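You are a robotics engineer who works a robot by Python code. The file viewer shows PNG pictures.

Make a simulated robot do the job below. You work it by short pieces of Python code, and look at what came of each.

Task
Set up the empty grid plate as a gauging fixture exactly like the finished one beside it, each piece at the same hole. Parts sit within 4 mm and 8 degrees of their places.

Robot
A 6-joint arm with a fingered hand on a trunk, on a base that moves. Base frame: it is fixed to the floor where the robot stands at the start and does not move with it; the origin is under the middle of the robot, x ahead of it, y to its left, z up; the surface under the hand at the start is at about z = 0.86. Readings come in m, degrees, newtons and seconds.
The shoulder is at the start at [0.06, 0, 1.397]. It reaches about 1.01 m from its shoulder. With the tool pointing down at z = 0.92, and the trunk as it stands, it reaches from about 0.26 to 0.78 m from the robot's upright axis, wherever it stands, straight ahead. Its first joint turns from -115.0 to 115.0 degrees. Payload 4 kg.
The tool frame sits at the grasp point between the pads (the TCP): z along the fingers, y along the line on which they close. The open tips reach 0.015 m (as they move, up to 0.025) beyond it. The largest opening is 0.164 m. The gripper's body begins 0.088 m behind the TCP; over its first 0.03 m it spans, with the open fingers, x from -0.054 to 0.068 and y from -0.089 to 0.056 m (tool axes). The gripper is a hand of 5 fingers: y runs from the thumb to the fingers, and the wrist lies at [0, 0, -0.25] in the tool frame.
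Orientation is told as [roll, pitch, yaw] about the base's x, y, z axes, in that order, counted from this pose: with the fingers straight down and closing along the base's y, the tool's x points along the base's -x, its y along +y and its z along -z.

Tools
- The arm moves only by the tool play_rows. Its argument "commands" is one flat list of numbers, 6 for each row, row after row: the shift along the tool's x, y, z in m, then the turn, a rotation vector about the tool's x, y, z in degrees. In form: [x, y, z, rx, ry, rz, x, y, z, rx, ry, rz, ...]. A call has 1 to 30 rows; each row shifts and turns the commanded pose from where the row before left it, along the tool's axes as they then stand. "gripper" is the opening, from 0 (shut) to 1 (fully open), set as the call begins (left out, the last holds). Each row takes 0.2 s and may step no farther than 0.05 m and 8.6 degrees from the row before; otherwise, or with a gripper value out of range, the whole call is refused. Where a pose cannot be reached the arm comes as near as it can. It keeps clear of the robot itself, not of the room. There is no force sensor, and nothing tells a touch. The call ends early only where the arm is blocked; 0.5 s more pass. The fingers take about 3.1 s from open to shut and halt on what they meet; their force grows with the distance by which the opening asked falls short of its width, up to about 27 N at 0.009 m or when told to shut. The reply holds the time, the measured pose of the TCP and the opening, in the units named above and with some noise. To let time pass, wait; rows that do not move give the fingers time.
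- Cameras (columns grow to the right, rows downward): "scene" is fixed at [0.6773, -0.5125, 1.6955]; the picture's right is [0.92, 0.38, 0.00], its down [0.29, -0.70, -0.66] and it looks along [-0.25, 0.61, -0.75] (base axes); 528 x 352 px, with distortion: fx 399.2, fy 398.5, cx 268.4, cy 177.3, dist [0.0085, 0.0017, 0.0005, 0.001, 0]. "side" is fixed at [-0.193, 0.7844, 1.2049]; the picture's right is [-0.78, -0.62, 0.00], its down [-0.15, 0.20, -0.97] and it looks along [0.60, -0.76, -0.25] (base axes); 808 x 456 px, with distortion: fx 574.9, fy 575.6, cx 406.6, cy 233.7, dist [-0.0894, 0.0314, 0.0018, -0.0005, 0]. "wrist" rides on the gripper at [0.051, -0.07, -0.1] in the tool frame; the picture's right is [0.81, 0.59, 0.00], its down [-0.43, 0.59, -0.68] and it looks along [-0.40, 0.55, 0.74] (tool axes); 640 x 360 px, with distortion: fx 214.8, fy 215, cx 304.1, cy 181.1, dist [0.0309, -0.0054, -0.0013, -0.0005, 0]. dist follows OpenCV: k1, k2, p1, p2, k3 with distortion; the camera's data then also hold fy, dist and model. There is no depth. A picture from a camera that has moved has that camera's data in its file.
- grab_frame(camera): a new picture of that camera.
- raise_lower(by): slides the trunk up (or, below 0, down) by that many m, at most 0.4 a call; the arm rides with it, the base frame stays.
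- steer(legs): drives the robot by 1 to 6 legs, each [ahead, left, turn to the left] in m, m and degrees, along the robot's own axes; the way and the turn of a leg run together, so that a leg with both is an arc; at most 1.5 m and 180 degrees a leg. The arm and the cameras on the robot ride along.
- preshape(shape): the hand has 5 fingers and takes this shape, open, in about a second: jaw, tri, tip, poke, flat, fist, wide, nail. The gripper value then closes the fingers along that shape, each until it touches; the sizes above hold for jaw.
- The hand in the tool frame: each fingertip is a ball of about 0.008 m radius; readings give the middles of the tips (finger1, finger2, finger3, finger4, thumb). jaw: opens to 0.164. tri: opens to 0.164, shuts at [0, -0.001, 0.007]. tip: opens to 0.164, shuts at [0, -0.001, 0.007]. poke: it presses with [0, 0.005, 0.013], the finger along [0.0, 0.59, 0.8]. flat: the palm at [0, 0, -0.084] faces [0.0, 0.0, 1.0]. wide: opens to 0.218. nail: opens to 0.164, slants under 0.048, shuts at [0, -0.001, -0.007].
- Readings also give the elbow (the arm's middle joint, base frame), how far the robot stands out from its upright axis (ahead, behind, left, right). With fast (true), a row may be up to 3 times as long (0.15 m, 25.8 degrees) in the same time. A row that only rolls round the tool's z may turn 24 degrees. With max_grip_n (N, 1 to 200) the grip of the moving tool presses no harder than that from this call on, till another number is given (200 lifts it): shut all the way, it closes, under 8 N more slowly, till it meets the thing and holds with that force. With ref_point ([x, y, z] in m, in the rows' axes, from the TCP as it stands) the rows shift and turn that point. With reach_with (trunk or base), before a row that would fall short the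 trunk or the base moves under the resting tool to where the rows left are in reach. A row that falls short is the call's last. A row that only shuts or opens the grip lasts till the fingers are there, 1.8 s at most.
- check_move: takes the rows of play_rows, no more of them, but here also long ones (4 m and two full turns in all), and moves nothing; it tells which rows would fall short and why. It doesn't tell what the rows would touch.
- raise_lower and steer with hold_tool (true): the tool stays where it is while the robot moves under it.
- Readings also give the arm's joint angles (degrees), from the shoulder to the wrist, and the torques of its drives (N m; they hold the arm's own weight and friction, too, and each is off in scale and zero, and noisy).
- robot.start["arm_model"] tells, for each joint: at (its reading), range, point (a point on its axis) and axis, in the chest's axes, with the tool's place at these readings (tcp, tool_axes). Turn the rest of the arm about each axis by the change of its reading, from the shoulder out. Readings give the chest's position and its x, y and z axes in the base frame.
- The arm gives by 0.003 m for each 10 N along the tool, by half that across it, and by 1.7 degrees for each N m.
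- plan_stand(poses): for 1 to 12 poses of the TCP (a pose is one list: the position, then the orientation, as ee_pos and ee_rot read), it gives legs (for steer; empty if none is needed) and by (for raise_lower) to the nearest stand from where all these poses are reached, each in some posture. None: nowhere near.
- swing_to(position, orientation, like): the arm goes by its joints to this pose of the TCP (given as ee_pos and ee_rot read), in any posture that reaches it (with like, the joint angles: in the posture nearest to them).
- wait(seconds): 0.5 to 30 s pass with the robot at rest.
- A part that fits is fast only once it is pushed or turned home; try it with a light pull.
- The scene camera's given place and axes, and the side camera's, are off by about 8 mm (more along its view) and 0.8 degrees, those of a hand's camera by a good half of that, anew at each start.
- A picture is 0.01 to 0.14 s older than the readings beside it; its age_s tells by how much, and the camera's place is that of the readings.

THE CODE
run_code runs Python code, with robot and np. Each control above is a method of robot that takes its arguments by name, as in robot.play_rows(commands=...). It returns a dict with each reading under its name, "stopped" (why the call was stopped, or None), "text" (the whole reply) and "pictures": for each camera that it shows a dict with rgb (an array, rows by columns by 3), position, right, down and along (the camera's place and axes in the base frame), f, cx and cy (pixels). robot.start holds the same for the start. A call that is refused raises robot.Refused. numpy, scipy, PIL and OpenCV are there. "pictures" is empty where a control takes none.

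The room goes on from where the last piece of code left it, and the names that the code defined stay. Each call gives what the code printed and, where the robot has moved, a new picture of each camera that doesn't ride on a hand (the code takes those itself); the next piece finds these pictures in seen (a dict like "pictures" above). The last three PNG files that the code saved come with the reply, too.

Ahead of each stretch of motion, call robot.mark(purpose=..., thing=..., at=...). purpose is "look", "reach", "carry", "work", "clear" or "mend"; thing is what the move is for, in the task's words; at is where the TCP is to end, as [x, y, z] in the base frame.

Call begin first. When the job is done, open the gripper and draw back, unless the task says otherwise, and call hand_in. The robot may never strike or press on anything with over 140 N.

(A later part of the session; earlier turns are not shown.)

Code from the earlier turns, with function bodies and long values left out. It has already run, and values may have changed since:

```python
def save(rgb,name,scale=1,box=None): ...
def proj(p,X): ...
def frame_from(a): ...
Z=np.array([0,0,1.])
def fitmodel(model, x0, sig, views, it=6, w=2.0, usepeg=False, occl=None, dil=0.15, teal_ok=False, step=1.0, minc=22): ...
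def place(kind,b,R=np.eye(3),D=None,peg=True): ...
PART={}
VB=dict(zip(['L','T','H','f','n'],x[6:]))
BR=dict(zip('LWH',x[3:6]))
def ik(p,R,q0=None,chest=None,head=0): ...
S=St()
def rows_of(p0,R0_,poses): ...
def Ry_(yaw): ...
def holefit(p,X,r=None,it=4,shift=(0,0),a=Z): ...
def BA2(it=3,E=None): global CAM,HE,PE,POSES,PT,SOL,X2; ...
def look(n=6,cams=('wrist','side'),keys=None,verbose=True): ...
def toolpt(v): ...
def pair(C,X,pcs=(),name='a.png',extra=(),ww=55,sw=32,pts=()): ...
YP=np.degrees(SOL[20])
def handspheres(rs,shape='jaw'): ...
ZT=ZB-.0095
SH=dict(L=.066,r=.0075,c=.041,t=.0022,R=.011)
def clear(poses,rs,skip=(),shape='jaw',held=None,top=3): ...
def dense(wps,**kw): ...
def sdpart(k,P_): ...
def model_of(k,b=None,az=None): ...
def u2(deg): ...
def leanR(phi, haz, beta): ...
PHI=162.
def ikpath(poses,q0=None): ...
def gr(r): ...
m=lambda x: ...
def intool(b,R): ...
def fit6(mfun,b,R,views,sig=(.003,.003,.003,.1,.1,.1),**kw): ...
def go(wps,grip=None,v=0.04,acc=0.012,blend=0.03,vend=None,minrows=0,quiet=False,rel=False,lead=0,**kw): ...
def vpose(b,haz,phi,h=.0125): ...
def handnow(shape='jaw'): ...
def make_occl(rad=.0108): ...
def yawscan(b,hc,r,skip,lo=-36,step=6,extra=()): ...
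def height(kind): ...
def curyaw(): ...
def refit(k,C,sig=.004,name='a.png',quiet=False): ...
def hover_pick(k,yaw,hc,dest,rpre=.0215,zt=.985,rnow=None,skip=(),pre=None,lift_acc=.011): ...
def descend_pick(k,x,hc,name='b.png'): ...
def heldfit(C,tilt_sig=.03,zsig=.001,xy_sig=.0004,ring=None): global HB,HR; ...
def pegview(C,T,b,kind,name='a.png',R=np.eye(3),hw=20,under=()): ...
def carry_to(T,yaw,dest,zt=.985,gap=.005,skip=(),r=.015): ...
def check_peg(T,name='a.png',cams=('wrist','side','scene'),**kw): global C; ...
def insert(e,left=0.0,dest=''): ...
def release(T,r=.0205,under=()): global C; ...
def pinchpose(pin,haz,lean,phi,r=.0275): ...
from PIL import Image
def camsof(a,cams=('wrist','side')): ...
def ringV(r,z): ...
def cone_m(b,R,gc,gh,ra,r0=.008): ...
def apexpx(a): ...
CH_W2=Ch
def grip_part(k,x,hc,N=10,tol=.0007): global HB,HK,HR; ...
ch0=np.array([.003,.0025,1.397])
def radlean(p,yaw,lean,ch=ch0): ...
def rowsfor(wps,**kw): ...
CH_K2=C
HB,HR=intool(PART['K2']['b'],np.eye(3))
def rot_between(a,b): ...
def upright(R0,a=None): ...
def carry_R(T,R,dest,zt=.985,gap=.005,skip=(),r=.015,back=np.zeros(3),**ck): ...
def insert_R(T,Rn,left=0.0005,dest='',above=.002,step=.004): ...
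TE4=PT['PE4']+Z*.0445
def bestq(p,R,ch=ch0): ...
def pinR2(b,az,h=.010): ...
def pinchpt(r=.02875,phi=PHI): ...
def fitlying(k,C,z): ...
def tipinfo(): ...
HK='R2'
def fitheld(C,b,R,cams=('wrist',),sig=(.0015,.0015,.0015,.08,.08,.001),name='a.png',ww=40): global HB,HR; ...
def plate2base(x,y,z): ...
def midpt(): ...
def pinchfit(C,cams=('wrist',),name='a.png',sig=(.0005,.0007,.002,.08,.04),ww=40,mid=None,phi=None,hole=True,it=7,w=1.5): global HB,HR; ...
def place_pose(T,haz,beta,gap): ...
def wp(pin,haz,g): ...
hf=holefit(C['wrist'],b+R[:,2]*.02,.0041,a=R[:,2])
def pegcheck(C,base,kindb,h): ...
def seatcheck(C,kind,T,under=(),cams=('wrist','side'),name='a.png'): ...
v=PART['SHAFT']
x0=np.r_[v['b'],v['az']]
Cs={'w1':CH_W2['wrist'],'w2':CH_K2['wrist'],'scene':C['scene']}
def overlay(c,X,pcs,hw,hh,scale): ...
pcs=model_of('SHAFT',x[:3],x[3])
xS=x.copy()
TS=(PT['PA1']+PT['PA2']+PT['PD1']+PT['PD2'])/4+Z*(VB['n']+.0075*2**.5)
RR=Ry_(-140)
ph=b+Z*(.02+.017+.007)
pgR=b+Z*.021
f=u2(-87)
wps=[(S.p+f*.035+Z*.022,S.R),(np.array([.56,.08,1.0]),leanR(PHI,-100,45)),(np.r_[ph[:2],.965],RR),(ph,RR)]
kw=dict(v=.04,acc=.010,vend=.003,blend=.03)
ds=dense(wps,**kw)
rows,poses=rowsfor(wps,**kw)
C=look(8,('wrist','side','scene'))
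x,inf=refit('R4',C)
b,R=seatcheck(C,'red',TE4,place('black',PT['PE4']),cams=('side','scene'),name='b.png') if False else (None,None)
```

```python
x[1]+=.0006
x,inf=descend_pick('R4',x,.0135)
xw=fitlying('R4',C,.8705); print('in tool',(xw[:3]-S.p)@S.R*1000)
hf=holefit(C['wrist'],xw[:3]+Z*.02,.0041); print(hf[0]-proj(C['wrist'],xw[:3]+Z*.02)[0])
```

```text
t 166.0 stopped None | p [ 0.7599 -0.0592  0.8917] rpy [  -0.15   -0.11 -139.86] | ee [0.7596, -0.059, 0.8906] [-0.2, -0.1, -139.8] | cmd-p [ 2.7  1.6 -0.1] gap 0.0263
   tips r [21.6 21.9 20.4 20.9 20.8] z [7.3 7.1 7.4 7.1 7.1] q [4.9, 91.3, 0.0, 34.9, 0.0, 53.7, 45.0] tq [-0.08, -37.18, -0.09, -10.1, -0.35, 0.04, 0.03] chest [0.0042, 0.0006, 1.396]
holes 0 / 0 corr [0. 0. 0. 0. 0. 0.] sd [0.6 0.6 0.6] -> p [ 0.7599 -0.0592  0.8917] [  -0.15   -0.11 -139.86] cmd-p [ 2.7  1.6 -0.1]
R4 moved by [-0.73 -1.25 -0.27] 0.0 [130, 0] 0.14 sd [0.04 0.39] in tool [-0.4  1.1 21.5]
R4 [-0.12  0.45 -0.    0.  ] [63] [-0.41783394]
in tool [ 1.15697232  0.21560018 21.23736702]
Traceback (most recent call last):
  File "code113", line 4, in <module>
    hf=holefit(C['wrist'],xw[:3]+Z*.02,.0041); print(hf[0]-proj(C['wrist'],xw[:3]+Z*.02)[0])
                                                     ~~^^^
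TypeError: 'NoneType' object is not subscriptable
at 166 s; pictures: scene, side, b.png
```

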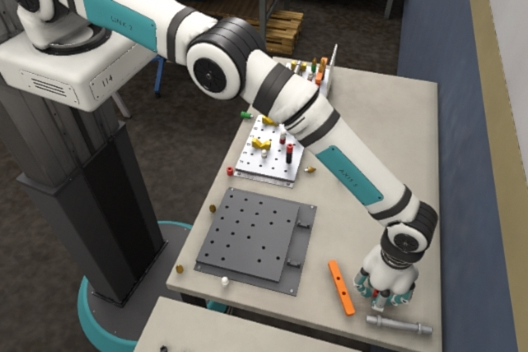

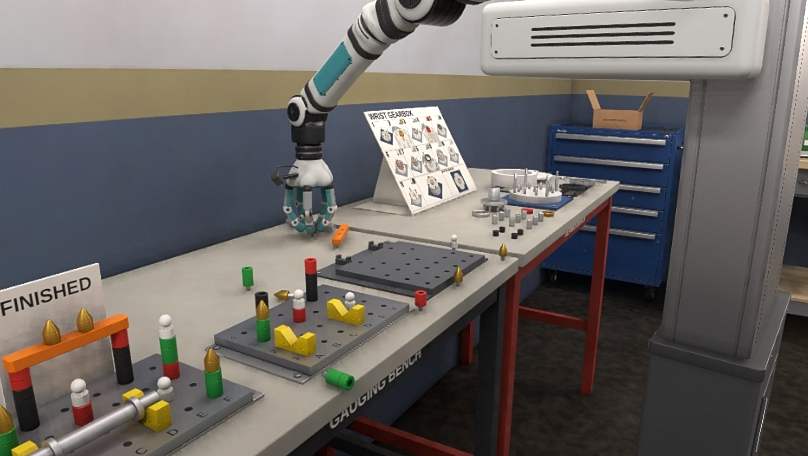

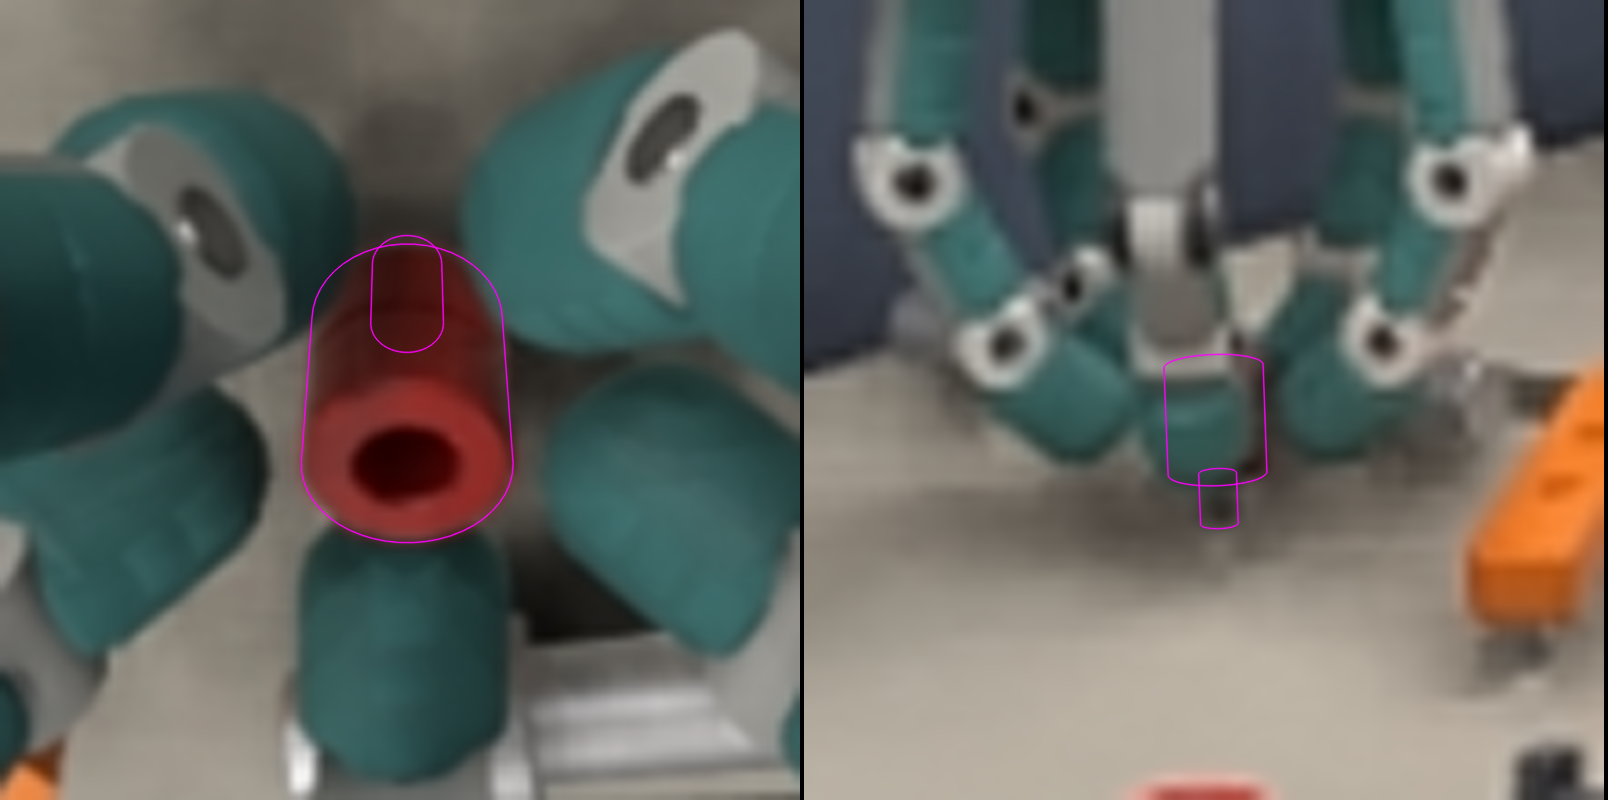

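```python
x[:2]=(x[:2]*2+S.p[:2])/3
grip_part('R4',x,.0138)
C=look(6); b,R=heldfit(C); pair(C,b+Z*.012,place('red',b,R),'b.png')
assert np.linalg.norm(HB[:2])<.002 and abs(R[2,2])>.995 and S.r['finger_gap']<.017
TB4=PT['PB4']+Z*.0445; T=TB4.copy()
b,R,e=carry_R(T,Ry_(-162),'B4',zt=.985,skip=['K1'],back=np.array([-.004,0,0]))
bk,Rk,inf=fit6(lambda b,R:place('black',b,R),PT['PB4'],np.eye(3),[C['wrist'],C['side']],sig=(.0003,.0003,.0002,.015,.015,.001),w=1.5,it=6,step=.7,teal_ok=False,occl=make_occl(),minc=14)
print('black top',(bk+Rk[:,2]*.0445-T)*1000,inf['n'])
```

```text
t 167.3 stopped None | p [ 0.7599 -0.0603  0.8909] rpy [  -0.11   -0.07 -139.84] | ee [0.7605, -0.059, 0.8904] [-0.2, -0.1, -139.8] | cmd-p [2.9 2.  0.8] gap 0.0142
   tips r [14.3 14.  13.9 13.8 14.8] z [6.2 6.6 5.6 5.5 6. ] q [5.0, 91.4, 0.0, 34.8, 0.0, 53.8, 44.9] tq [0.53, -37.19, 0.15, -10.62, -0.39, 0.12, 0.01] chest [0.0042, 0.0006, 1.396]
holes 0 / 0 corr [0. 0. 0. 0. 0. 0.] sd [0.6 0.6 0.6] -> p [ 0.7599 -0.0603  0.8909] [  -0.11   -0.07 -139.84] cmd-p [2.9 2.  0.8]
held: base in tool [ 0.41  0.47 19.78] tilt [-0.5  0.6] [74, 0] 0.06 sd [ 0.4  0.1  0.4 19.9 12.3]
path [(14.7, 'bench', 'held', 0), (26.3, 'SHAFT', 'f3.2', 0), (30.3, 'C1', 'f5.2', 87)]
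t 172.4 stopped None | p [0.4228 0.3386 0.9563] rpy [  -0.46   -0.13 -161.86] | ee [0.4227, 0.3383, 0.9562] [-0.5, -0.1, -161.8] | cmd-p [ 3.5  2.6 -1.2] gap 0.0138
   tips r [14.3 14.9 13.9 13.8 14.8] z [6.2 6.  5.6 5.5 6. ] q [-42.6, 54.6, 0.0, 104.1, 1.5, 21.0, 113.0] tq [0.48, -27.79, 0.32, -6.24, -0.22, 0.23, -0.01] chest [0.0019, 0.0037, 1.3972]
holes 11 / 11 corr [ 0.9 -0.4  0.1  1.8  0.1 -0.1] sd [0.14 0.1  0.31] -> p [0.4237 0.3382 0.9564] [  -0.55   -0.1  -161.87] cmd-p [ 2.6  3.  -1.3]
held: base in tool [ 0.25  0.81 19.99] tilt [0.7 0.8] [71, 2, 9] 0.06 sd [ 0.3  0.1  0.3 19.1 13.4]
tip-hole [-2.09 -0.79  5.45]
black top [-0.14558466 -0.3690699   0.01785695] [95, 45]
at 172 s; pictures: scene, side, b.png, a.png
```

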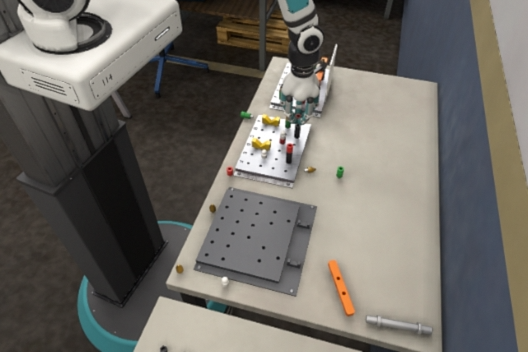

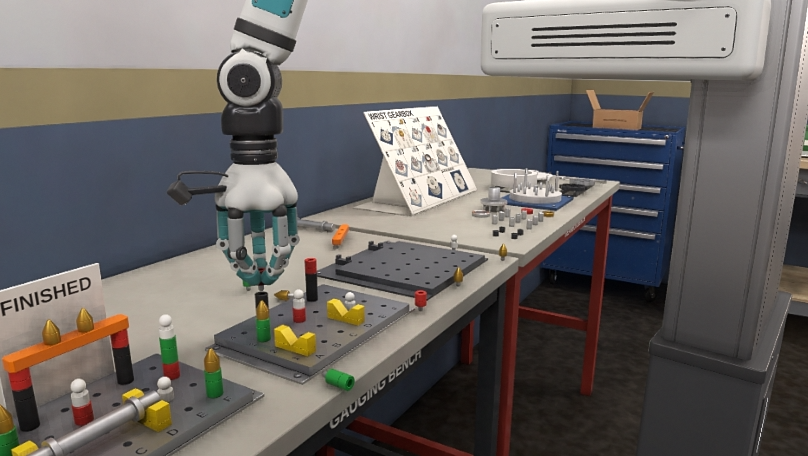

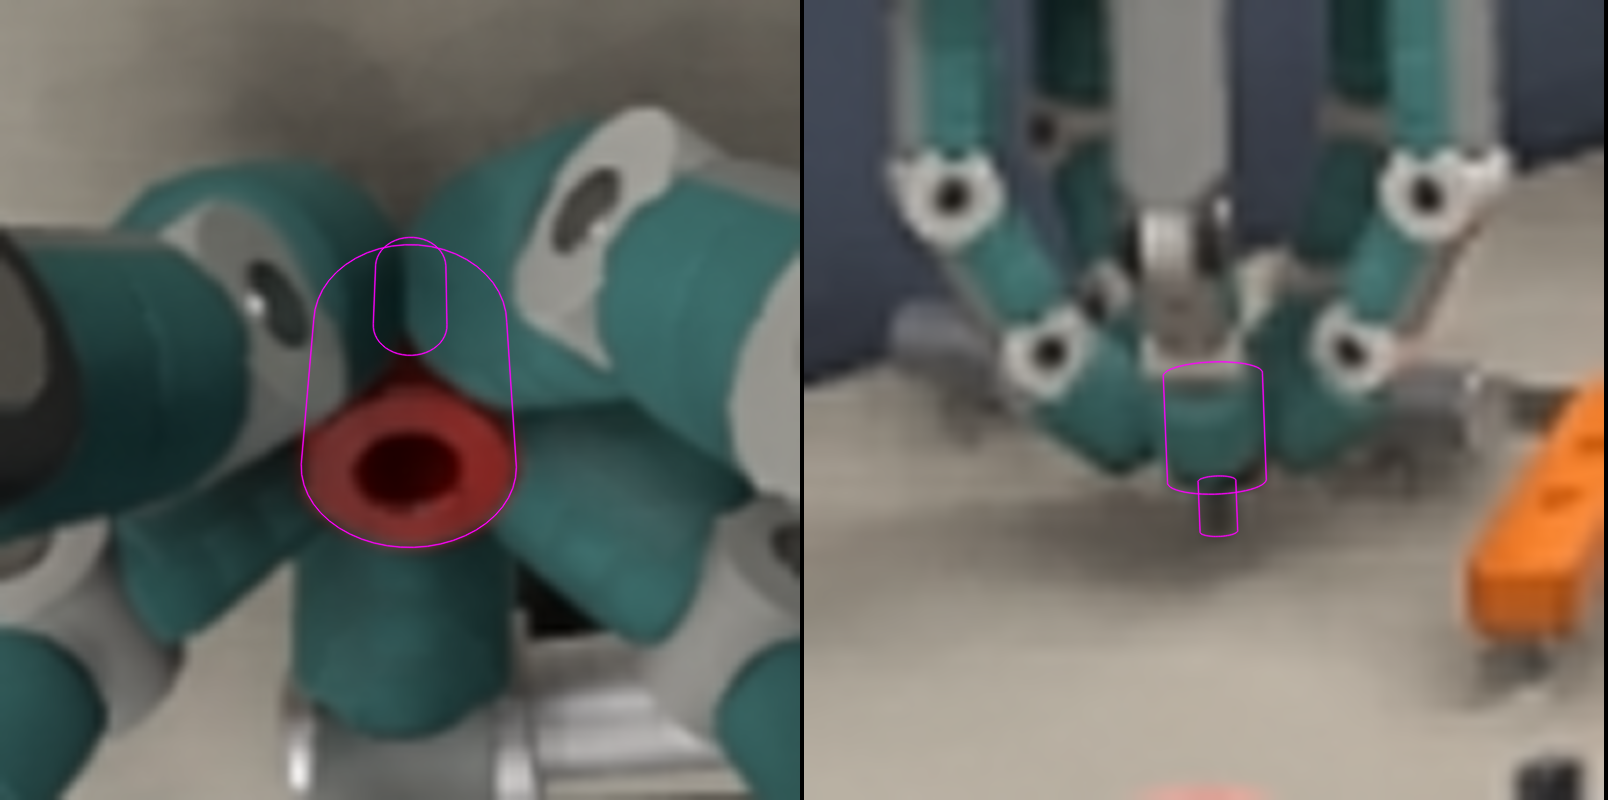

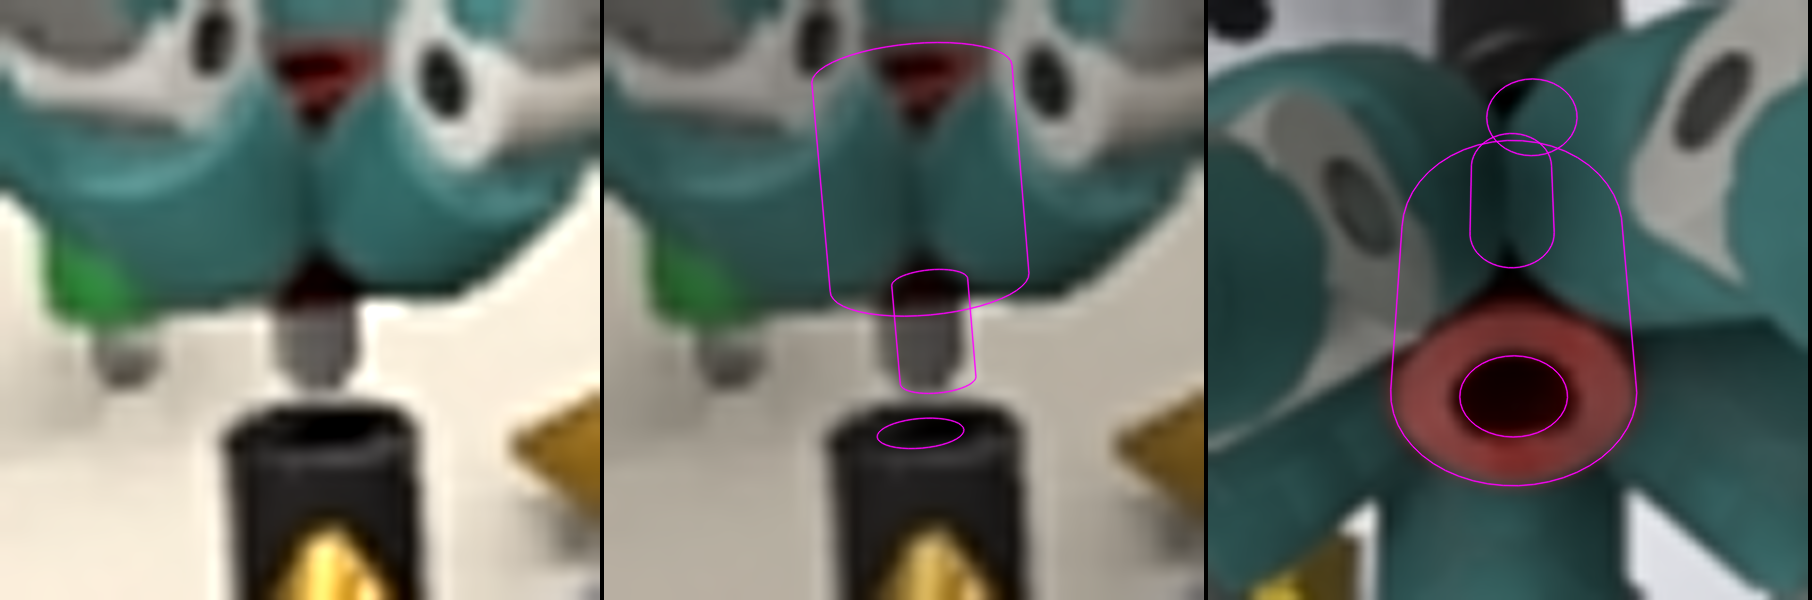

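```python
def heldfit2(C,tilt_sig=.06,zsig=.001,xy_sig=.0004,cams=('wrist','side'),w=2.2):
    global HB,HR
    kind=PART[HK]['kind']; ring=np.array([0,0,.006]); hc0=np.linalg.norm(HB-ring)
    a0=S.R@HR[:,2]; e,f,_=frame_from(a0); c0=toolpt(ring)
    def pose(x):
        a=a0+x[3]*e+x[4]*f; a/=np.linalg.norm(a); return c0+x[0]*e+x[1]*f-a*(hc0+x[2]),np.array(frame_from(a)).T
    m=lambda x: place(kind,*pose(x))
    views=[C[c] for c in cams]; sig=np.array([xy_sig,xy_sig,zsig,tilt_sig,tilt_sig])
    x,inf=fitmodel(m,np.zeros(5),sig,views,w=w,it=8,step=.6,teal_ok=True,occl=make_occl(.0095),minc=14,usepeg=True)
    b,R=pose(x); HB,HR=intool(b,R)
    print('held: base in tool',(HB*1000).round(2),'tilt',np.degrees(R[:2,2]).round(1),inf['n'],'sd',(inf['sd']*1000).round(1)); return b,R
b,R=heldfit2(C); Tk=bk+Rk[:,2]*.0445; tip=b-R[:,2]*.0095; print((tip-Tk)*1000)
pegview(C,Tk,b,'red','a.png',R)
```

```text
held: base in tool [ 0.8  0.3 19.7] tilt [-0.5 -1.5] [87, 21] sd [ 0.2  0.1  0.2 10.7 11.2]
[-1.37191843  0.60410968  5.72508104]
at 172 s; pictures: a.png
```

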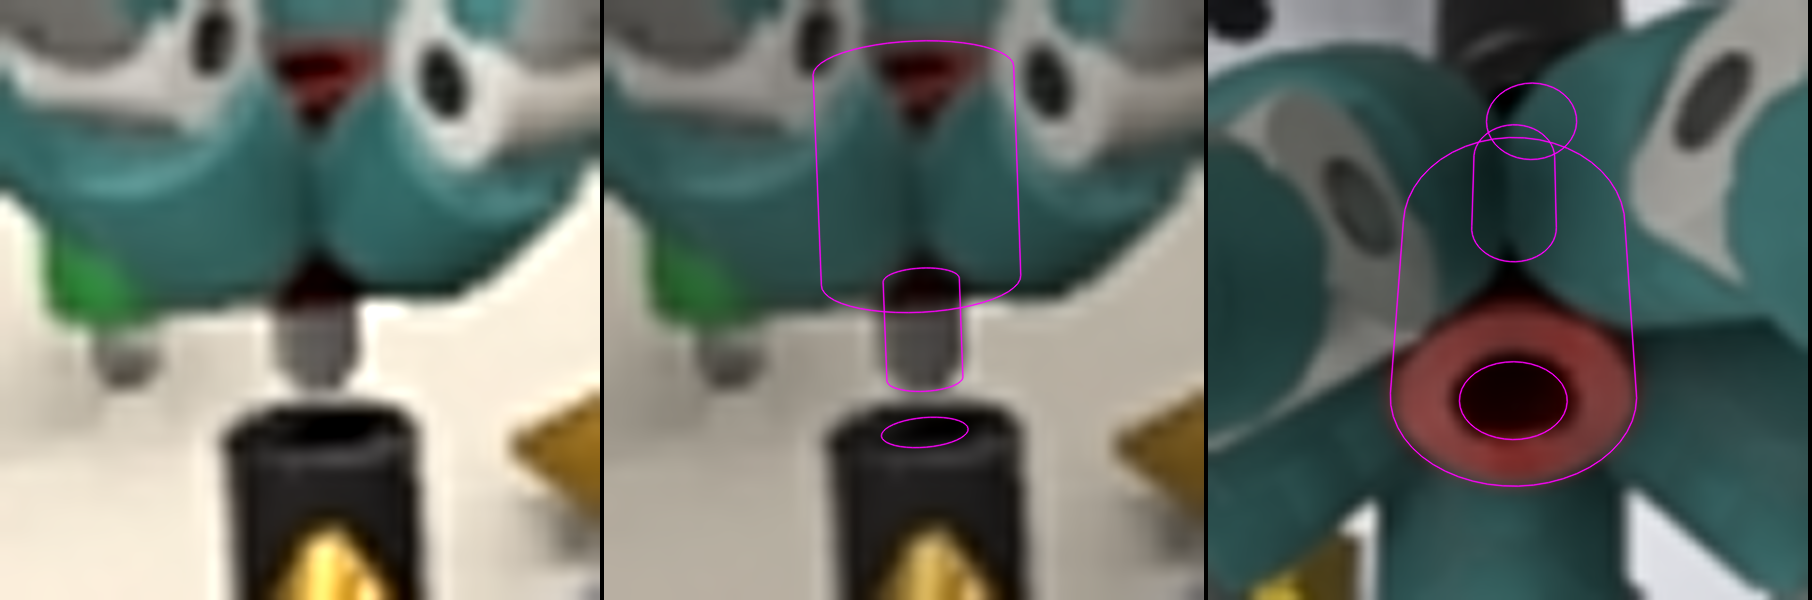

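```python
e=tip-Tk+np.array([.0001,.0003,0])
insert(e,.001,'B4')
C=look(8,('wrist','side','scene')); b,R=heldfit2(C,tilt_sig=.03); print((b-R[:,2]*.0095-Tk)*1000); pegview(C,Tk,b,'red','a.png',R)
```

```text
t 173.4 stopped None | p [0.4244 0.3383 0.9423] rpy [  -0.52   -0.09 -161.86] | ee [0.4248, 0.3388, 0.9418] [-0.5, -0.1, -161.8] | cmd-p [ 3.3  1.9 -1.4] gap 0.0136
   tips r [14.6 14.  13.9 13.8 14.8] z [6.1 6.1 5.6 5.5 6. ] q [-42.5, 56.7, 0.0, 102.8, 1.6, 20.2, 112.8] tq [-0.08, -28.82, 0.04, -6.12, -0.35, -0.02, 0.08] chest [0.0021, 0.0038, 1.3972]
holes 9 / 9 corr [ 1.3 -0.5  0.2  1.   0.9 -0.8] sd [0.13 0.11 0.33] -> p [0.4257 0.3379 0.9425] [  -0.59   -0.12 -161.91] cmd-p [ 1.9  2.3 -1.6]
held: base in tool [ 0.36  0.75 20.38] tilt [ 0.3 -1.4] [86, 12] sd [ 0.2  0.1  0.2 17.5 12.2]
[ 0.17306691 -0.31301659 -8.81608731]
at 173 s; pictures: scene, side, a.png
```

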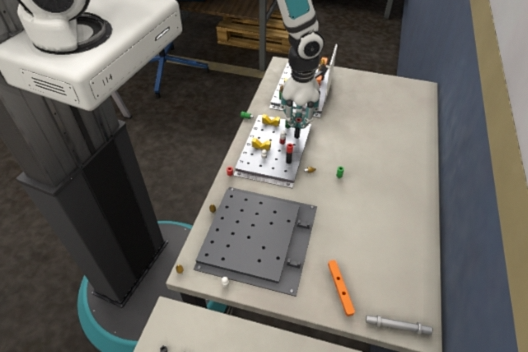

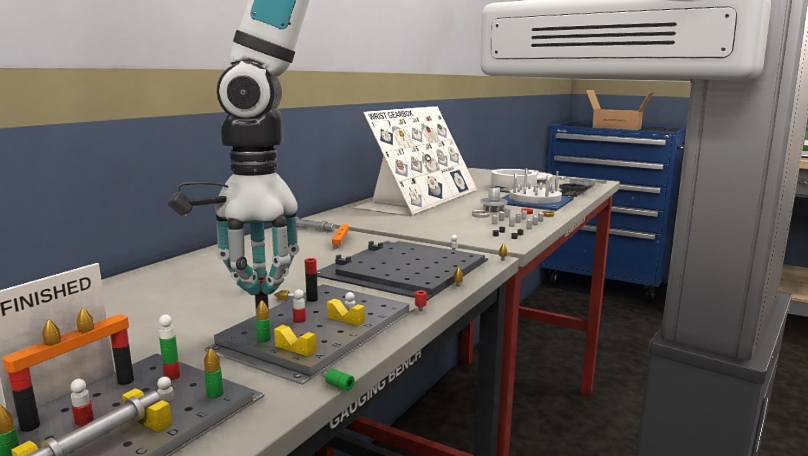

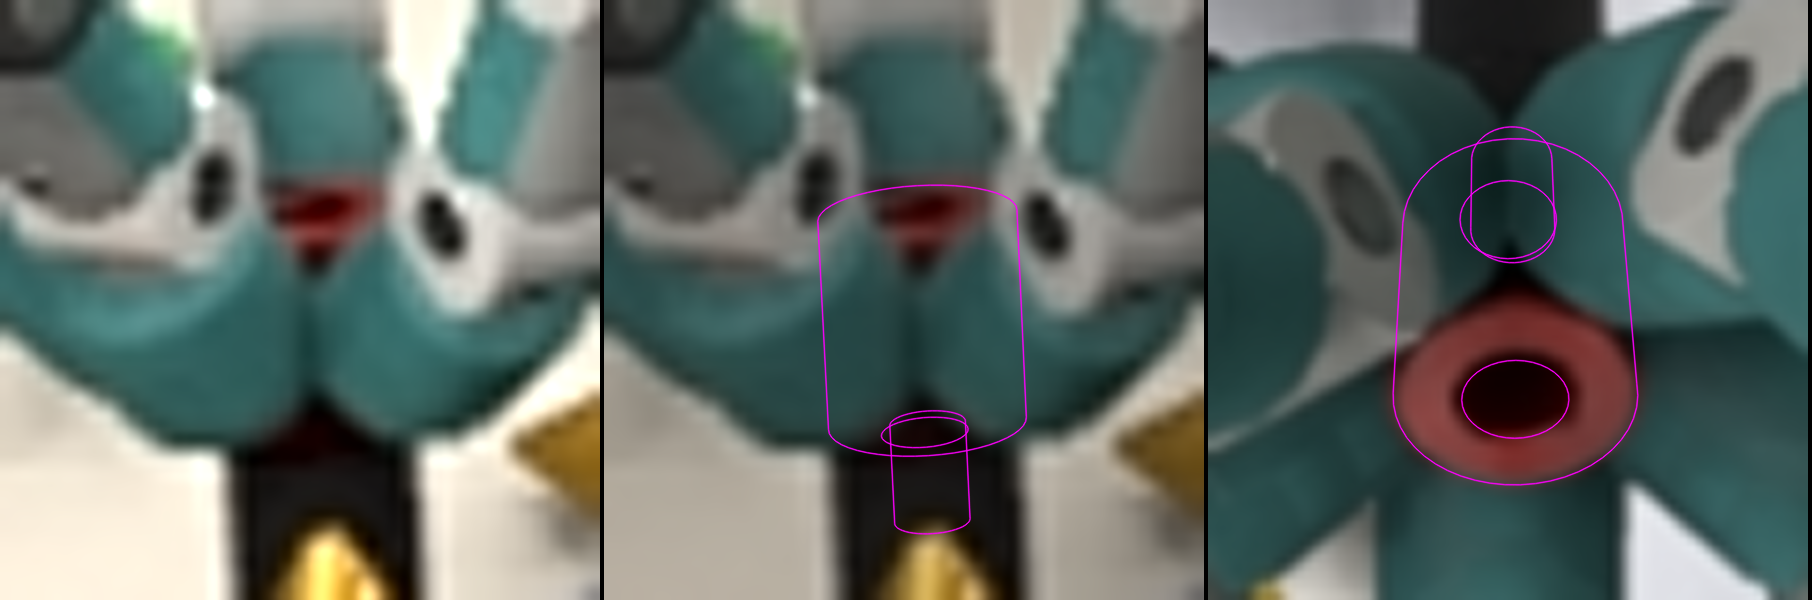

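```python
print(clear([(S.p,S.R)],.031,skip=['R4','K1']))
b,R=release(T,r=.031,under=place('black',PT['PB4']))
v=PART['SHAFT']; haz=np.degrees(v['az'])+180
pinS=np.r_[v['b'][:2],ZT+.011]
pg,RG=pinchpose(pinS,haz,31,PHI,.0263)
print(clear([(pg,RG)],.031,top=4),clear([(pg,RG)],.022,skip=['SHAFT'],top=2))
Hs,Hr,Hn=handspheres(.022); d=sdpart('SHAFT',Hs@RG.T+pg)-Hr; print({n:round(d[[i for i,m in enumerate(Hn) if m==n]].min()*1000,1) for n in ('f1.2','f2.2','f3.2','f4.2','f5.2')})
ph=pg+Z*.026
wps=[(np.r_[S.p[:2],.995],S.R),(np.r_[ph[:2]-[.01,0],.975],RG),(ph,RG)]; kw=dict(v=.045,acc=.011,vend=.003,blend=.03)
ds=dense(wps,**kw); rows,poses=rowsfor(wps,**kw); print(len(poses),clear(ds,.031)); print(np.round(ikpath(poses),0)[::2])
```

```text
[(12.5, 'W1', 'f3.2', 0), (17.5, 'C1', 'f5.2', 0), (26.4, 'G1', 'f5.2', 0)]
t 175.0 stopped None | p [0.4242 0.3381 0.9425] rpy [  -0.52   -0.09 -161.86] | ee [0.4247, 0.3386, 0.942] [-0.5, -0.1, -161.8] | cmd-p [ 3.4  2.  -1.6] gap 0.0448
   tips r [30.9 31.3 30.3 30.1 31.1] z [6.5 6.7 6.8 8.  7.4] q [-42.4, 56.7, 0.0, 102.9, 1.6, 20.2, 112.8] tq [0.23, -28.78, -0.29, -5.85, -0.37, 0.12, 0.05] chest [0.002, 0.0037, 1.3972]
holes 10 / 10 corr [ 1.4 -0.7 -0.1  0.9  0.6 -1.4] sd [0.32 0.3  0.34] -> p [0.4256 0.3374 0.9424] [  -0.58   -0.1  -161.94] cmd-p [ 2.   2.8 -1.5]
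seat error [ 0.51 -0.21 -0.  ] tilt [-0.7 -1.4] [140, 62]
[(-1.0, 'bench', 'f3.2', 0), (2.1, 'SHAFT', 'f3.2', 0), (24.1, 'bench2', 'f3.2', 0), (31.4, 'wall', 'f1.2', 0)] [(2.8, 'bench', 'f3.2', 0), (30.7, 'bench2', 'f3.2', 0)]
{'f1.2': np.float64(2.4), 'f2.2': np.float64(9.5), 'f3.2': np.float64(-3.3), 'f4.2': np.float64(-3.3), 'f5.2': np.float64(9.5)}
21 [(12.8, 'R4', 'f1.2', 0), (13.2, 'SHAFT', 'f3.2', 83), (14.0, 'W1', 'f3.2', 0)]
[[-42.  56. 103.   0.  21. 114.   0.]
 [-41.  50. 107.   1.  23. 113.   0.]
 [-32.  49. 109.  -1.  17. 108.   0.]
 [-22.  50. 108.   1.  13. 101.   0.]
 [-13.  52. 104.  10.  10.  86.   0.]
 [ -5.  56.  98.  27.   9.  65.   0.]
 [  2.  60.  89.  40.  11.  49.   0.]
 [  8.  66.  77.  45.  14.  43.   0.]
 [ 11.  74.  65.  44.  18.  44.   0.]
 [ 12.  81.  57.  43.  18.  45.   0.]
 [ 12.  83.  54.  42.  19.  46.   0.]]
at 175 s; pictures: scene, side, c.png
```

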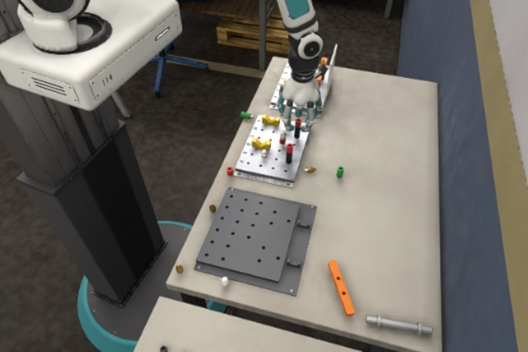

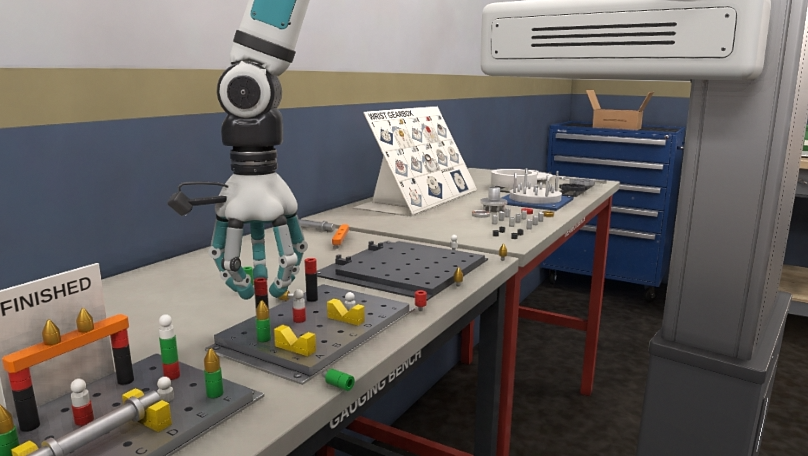

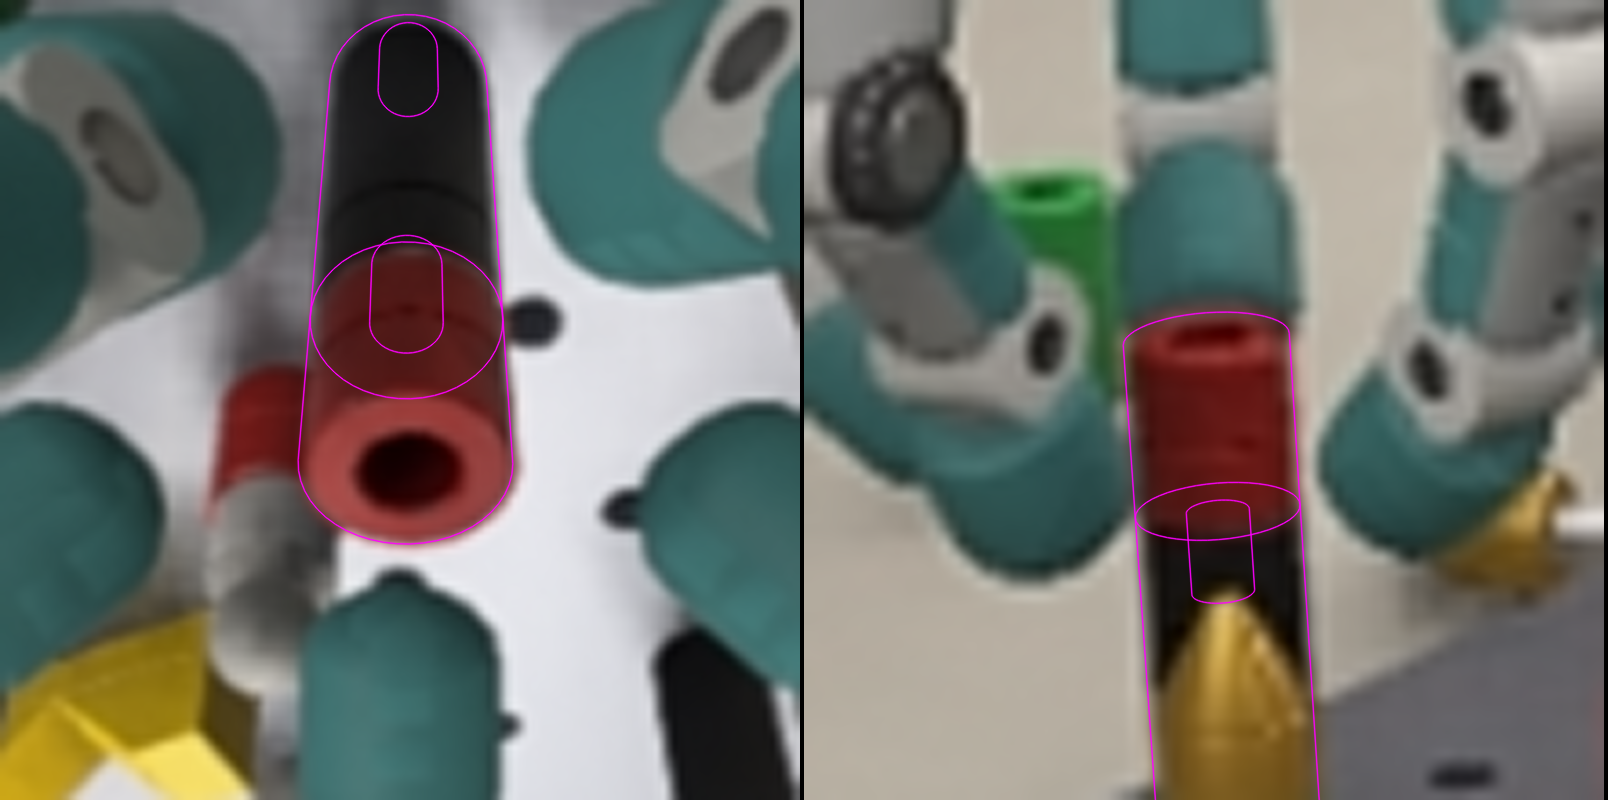

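```python
GS=32
pg,RG=pinchpose(pinS,haz,GS,PHI,.0263); ph=pg+Z*.026
wps=[(np.r_[S.p[:2],.995],S.R),(np.r_[ph[:2]-[.01,0],.975],RG),(ph,RG)]
robot.mark(purpose='reach',thing='shaft for the V-blocks',at=[float(a) for a in pg])
go(wps,**kw)
C=look(8,('wrist','side','scene')); save(C['wrist']['rgb'],'c.png',2)
v=PART['SHAFT']; x0=np.r_[v['b'][:2],ZT+.011,v['az']]
x,inf=fitmodel(lambda x:model_of('SHAFT',x[:3],x[3]),x0,[.003,.003,.0002,.04],[C['wrist']],w=2.5,step=.8,it=8,minc=16,teal_ok=False,occl=make_occl())
print((x-x0)*[1000,1000,1000,57.3],inf['n'],inf['sd']*1000,inf['dil'])
Image.fromarray(overlay(C['wrist'],x[:3],model_of('SHAFT',x[:3],x[3]),130,90,6)).save('a.png')
```

```text
t 180.3 stopped None | p [ 0.827  -0.1015  0.9147] rpy [-11.33  29.9  171.72] | ee [0.8276, -0.1012, 0.9138] [-11.3, 29.8, 171.8] | cmd-p [3.3 2.2 0.1] gap 0.0449
   tips r [29.9 31.3 30.3 31.2 31.1] z [7.5 6.7 6.8 6.6 7.4] q [11.8, 82.1, 0.0, 56.7, 48.9, 17.6, 39.3] tq [0.35, -36.29, -0.18, -9.77, -0.23, -0.26, 0.02] chest [0.0038, -0.0001, 1.3973]
holes 0 / 0 corr [0. 0. 0. 0. 0. 0.] sd [0.6 0.6 0.6] -> p [ 0.827  -0.1015  0.9147] [-11.33  29.9  171.72] cmd-p [3.3 2.2 0.1]
[ 0.35478056  1.12239552 -0.22511512 -0.52751981] [298] [0.0483385  0.05353077 0.14177075 0.81251923] [-0.65350551]
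at 180 s; pictures: scene, side, c.png, a.png
```

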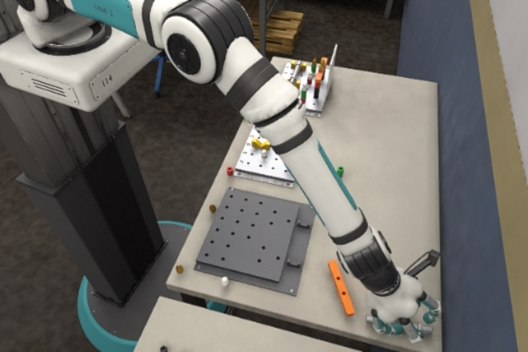

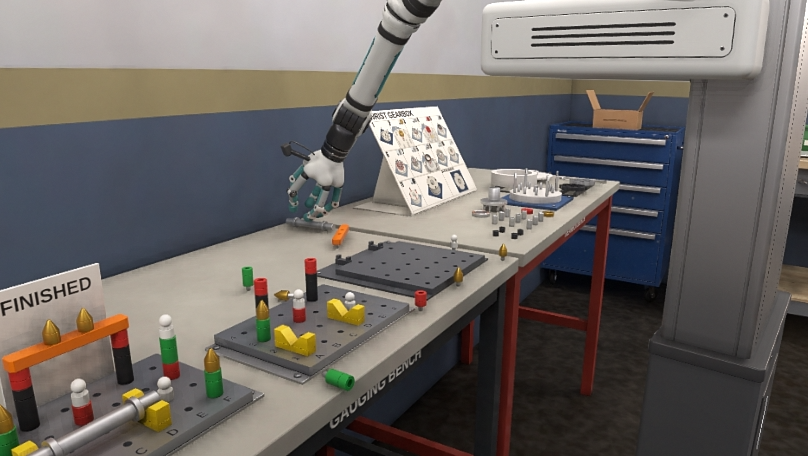

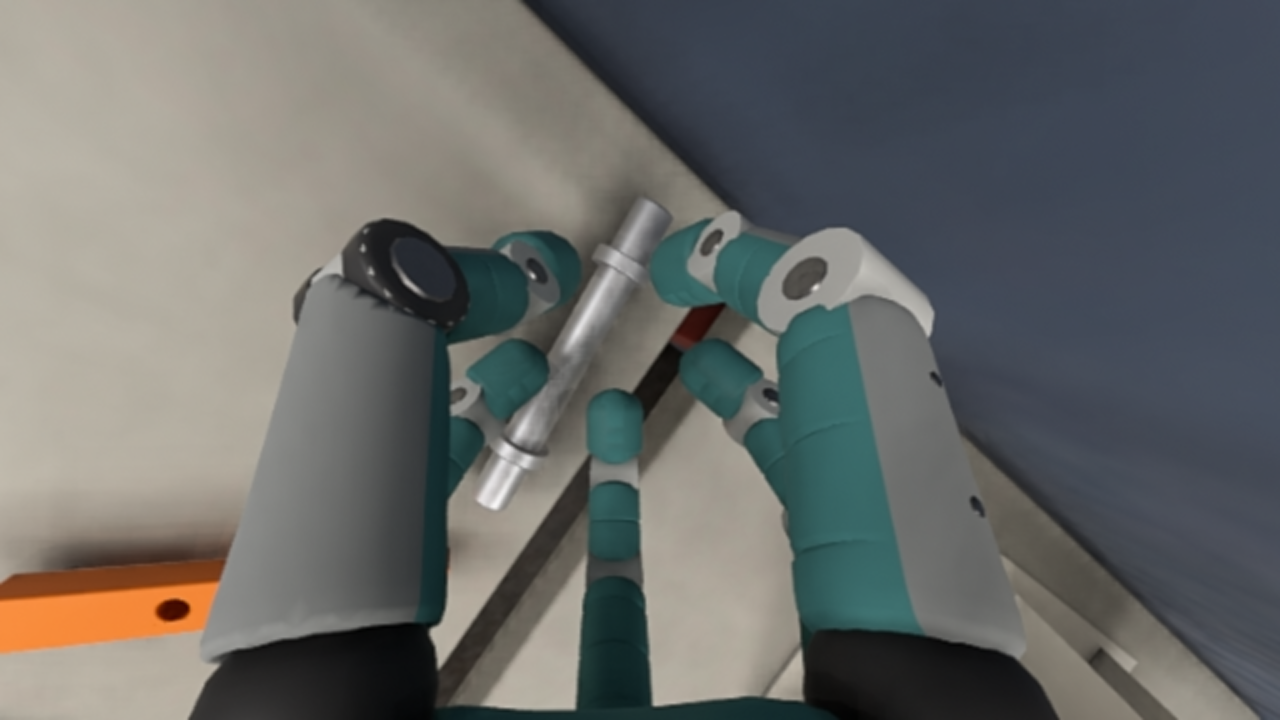

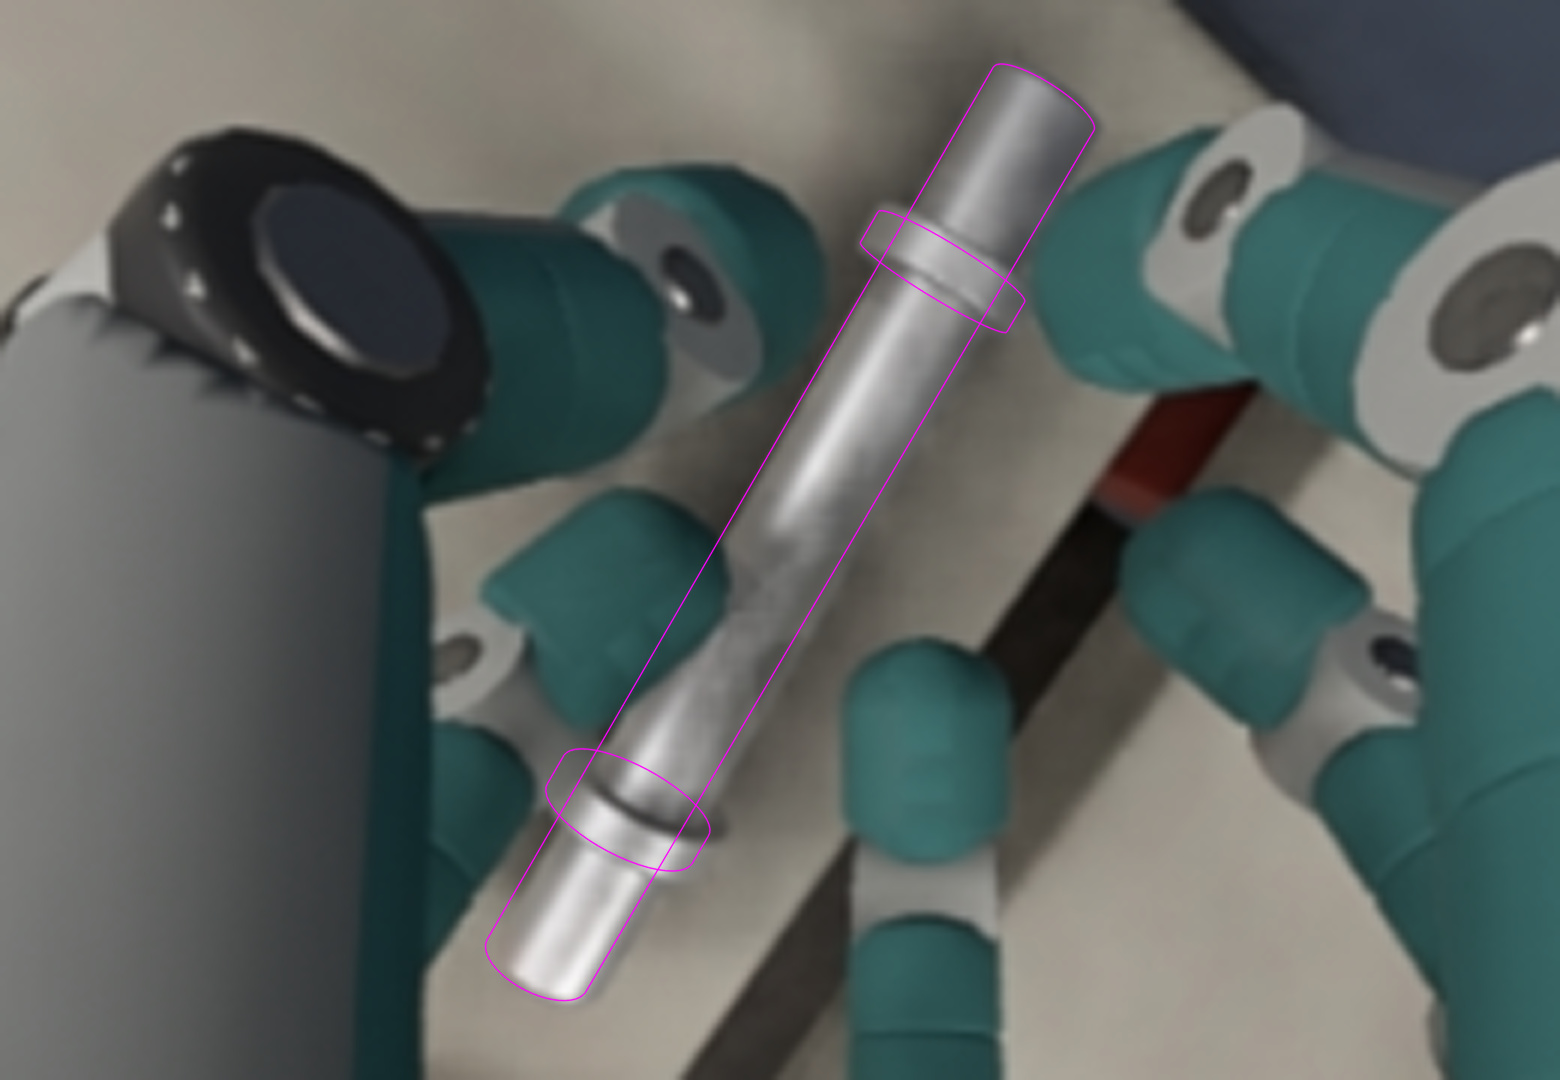

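```python
def chroma_cam(c,gain=900):
    rgb=np.asarray(c['rgb'],float); s=rgb.sum(2)+1e-6; ch=(rgb[...,2]-rgb[...,0])/s
    g=np.clip(128+gain*2.2*(ch+.015),0,255); d=dict(c); d['rgb']=np.repeat(g[...,None],3,2); return d
from scipy.ndimage import map_coordinates
def shaft_profile(c,b,az,ss,R=None,show_=False):
    # edges of the shaft from chroma, across its axis
    a=u2(np.degrees(az)) if R is None else R; G=chroma_cam(c)['rgb'][...,0]; out=[]
    for s in ss:
        X=b+a*s; d=X-np.asarray(c['position']); n=np.cross(d,a); n/=np.linalg.norm(n); t=np.arange(-.016,.0161,.00025)
        q=proj(c,X+t[:,None]*n); out.append(map_coordinates(G,[q[:,1],q[:,0]],order=1))
    return t,np.array(out)
ss=np.arange(-.072,.0721,.0005); t,Pm=shaft_profile(C['wrist'],x[:3],x[3],ss)
import cv2
im=cv2.resize(Pm.T.astype(np.uint8),None,fx=6,fy=3,interpolation=cv2.INTER_CUBIC); im=np.repeat(im[...,None],3,2)
for r_ in (-.012,-.008,0,.008,.012): y=int(((r_+.016)/.00025+.5)*3); im[y,::4]=(255,0,255)
for s_ in (-.066,-.041,0,.041,.066): xx=int(((s_+.072)/.0005+.5)*6); im[::4,xx]=(255,0,255)
# same with luminance
Gl=np.asarray(C['wrist']['rgb'],float); out=[]
a=u2(np.degrees(x[3]))
for s in ss:
    X=x[:3]+a*s; d=X-np.asarray(C['wrist']['position']); n=np.cross(d,a); n/=np.linalg.norm(n); q=proj(C['wrist'],X+t[:,None]*n)
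    out.append(np.stack([map_coordinates(Gl[...,k],[q[:,1],q[:,0]],order=3) for k in range(3)],1))
im2=cv2.resize(np.clip(np.transpose(np.array(out),(1,0,2)),0,255).astype(np.uint8),None,fx=6,fy=3,interpolation=cv2.INTER_CUBIC)
for r_ in (-.012,-.008,0,.008,.012): y=int(((r_+.016)/.00025+.5)*3); im2[y,::8]=(255,0,255)
for s_ in (-.066,-.041,0,.041,.066): xx=int(((s_+.072)/.0005+.5)*6); im2[::8,xx]=(255,0,255)
Image.fromarray(np.vstack([im,im2])).save('a.png'); print(n)
```

```text
[ 0.20201221 -0.93185093  0.30140488]
at 180 s; pictures: a.png
```

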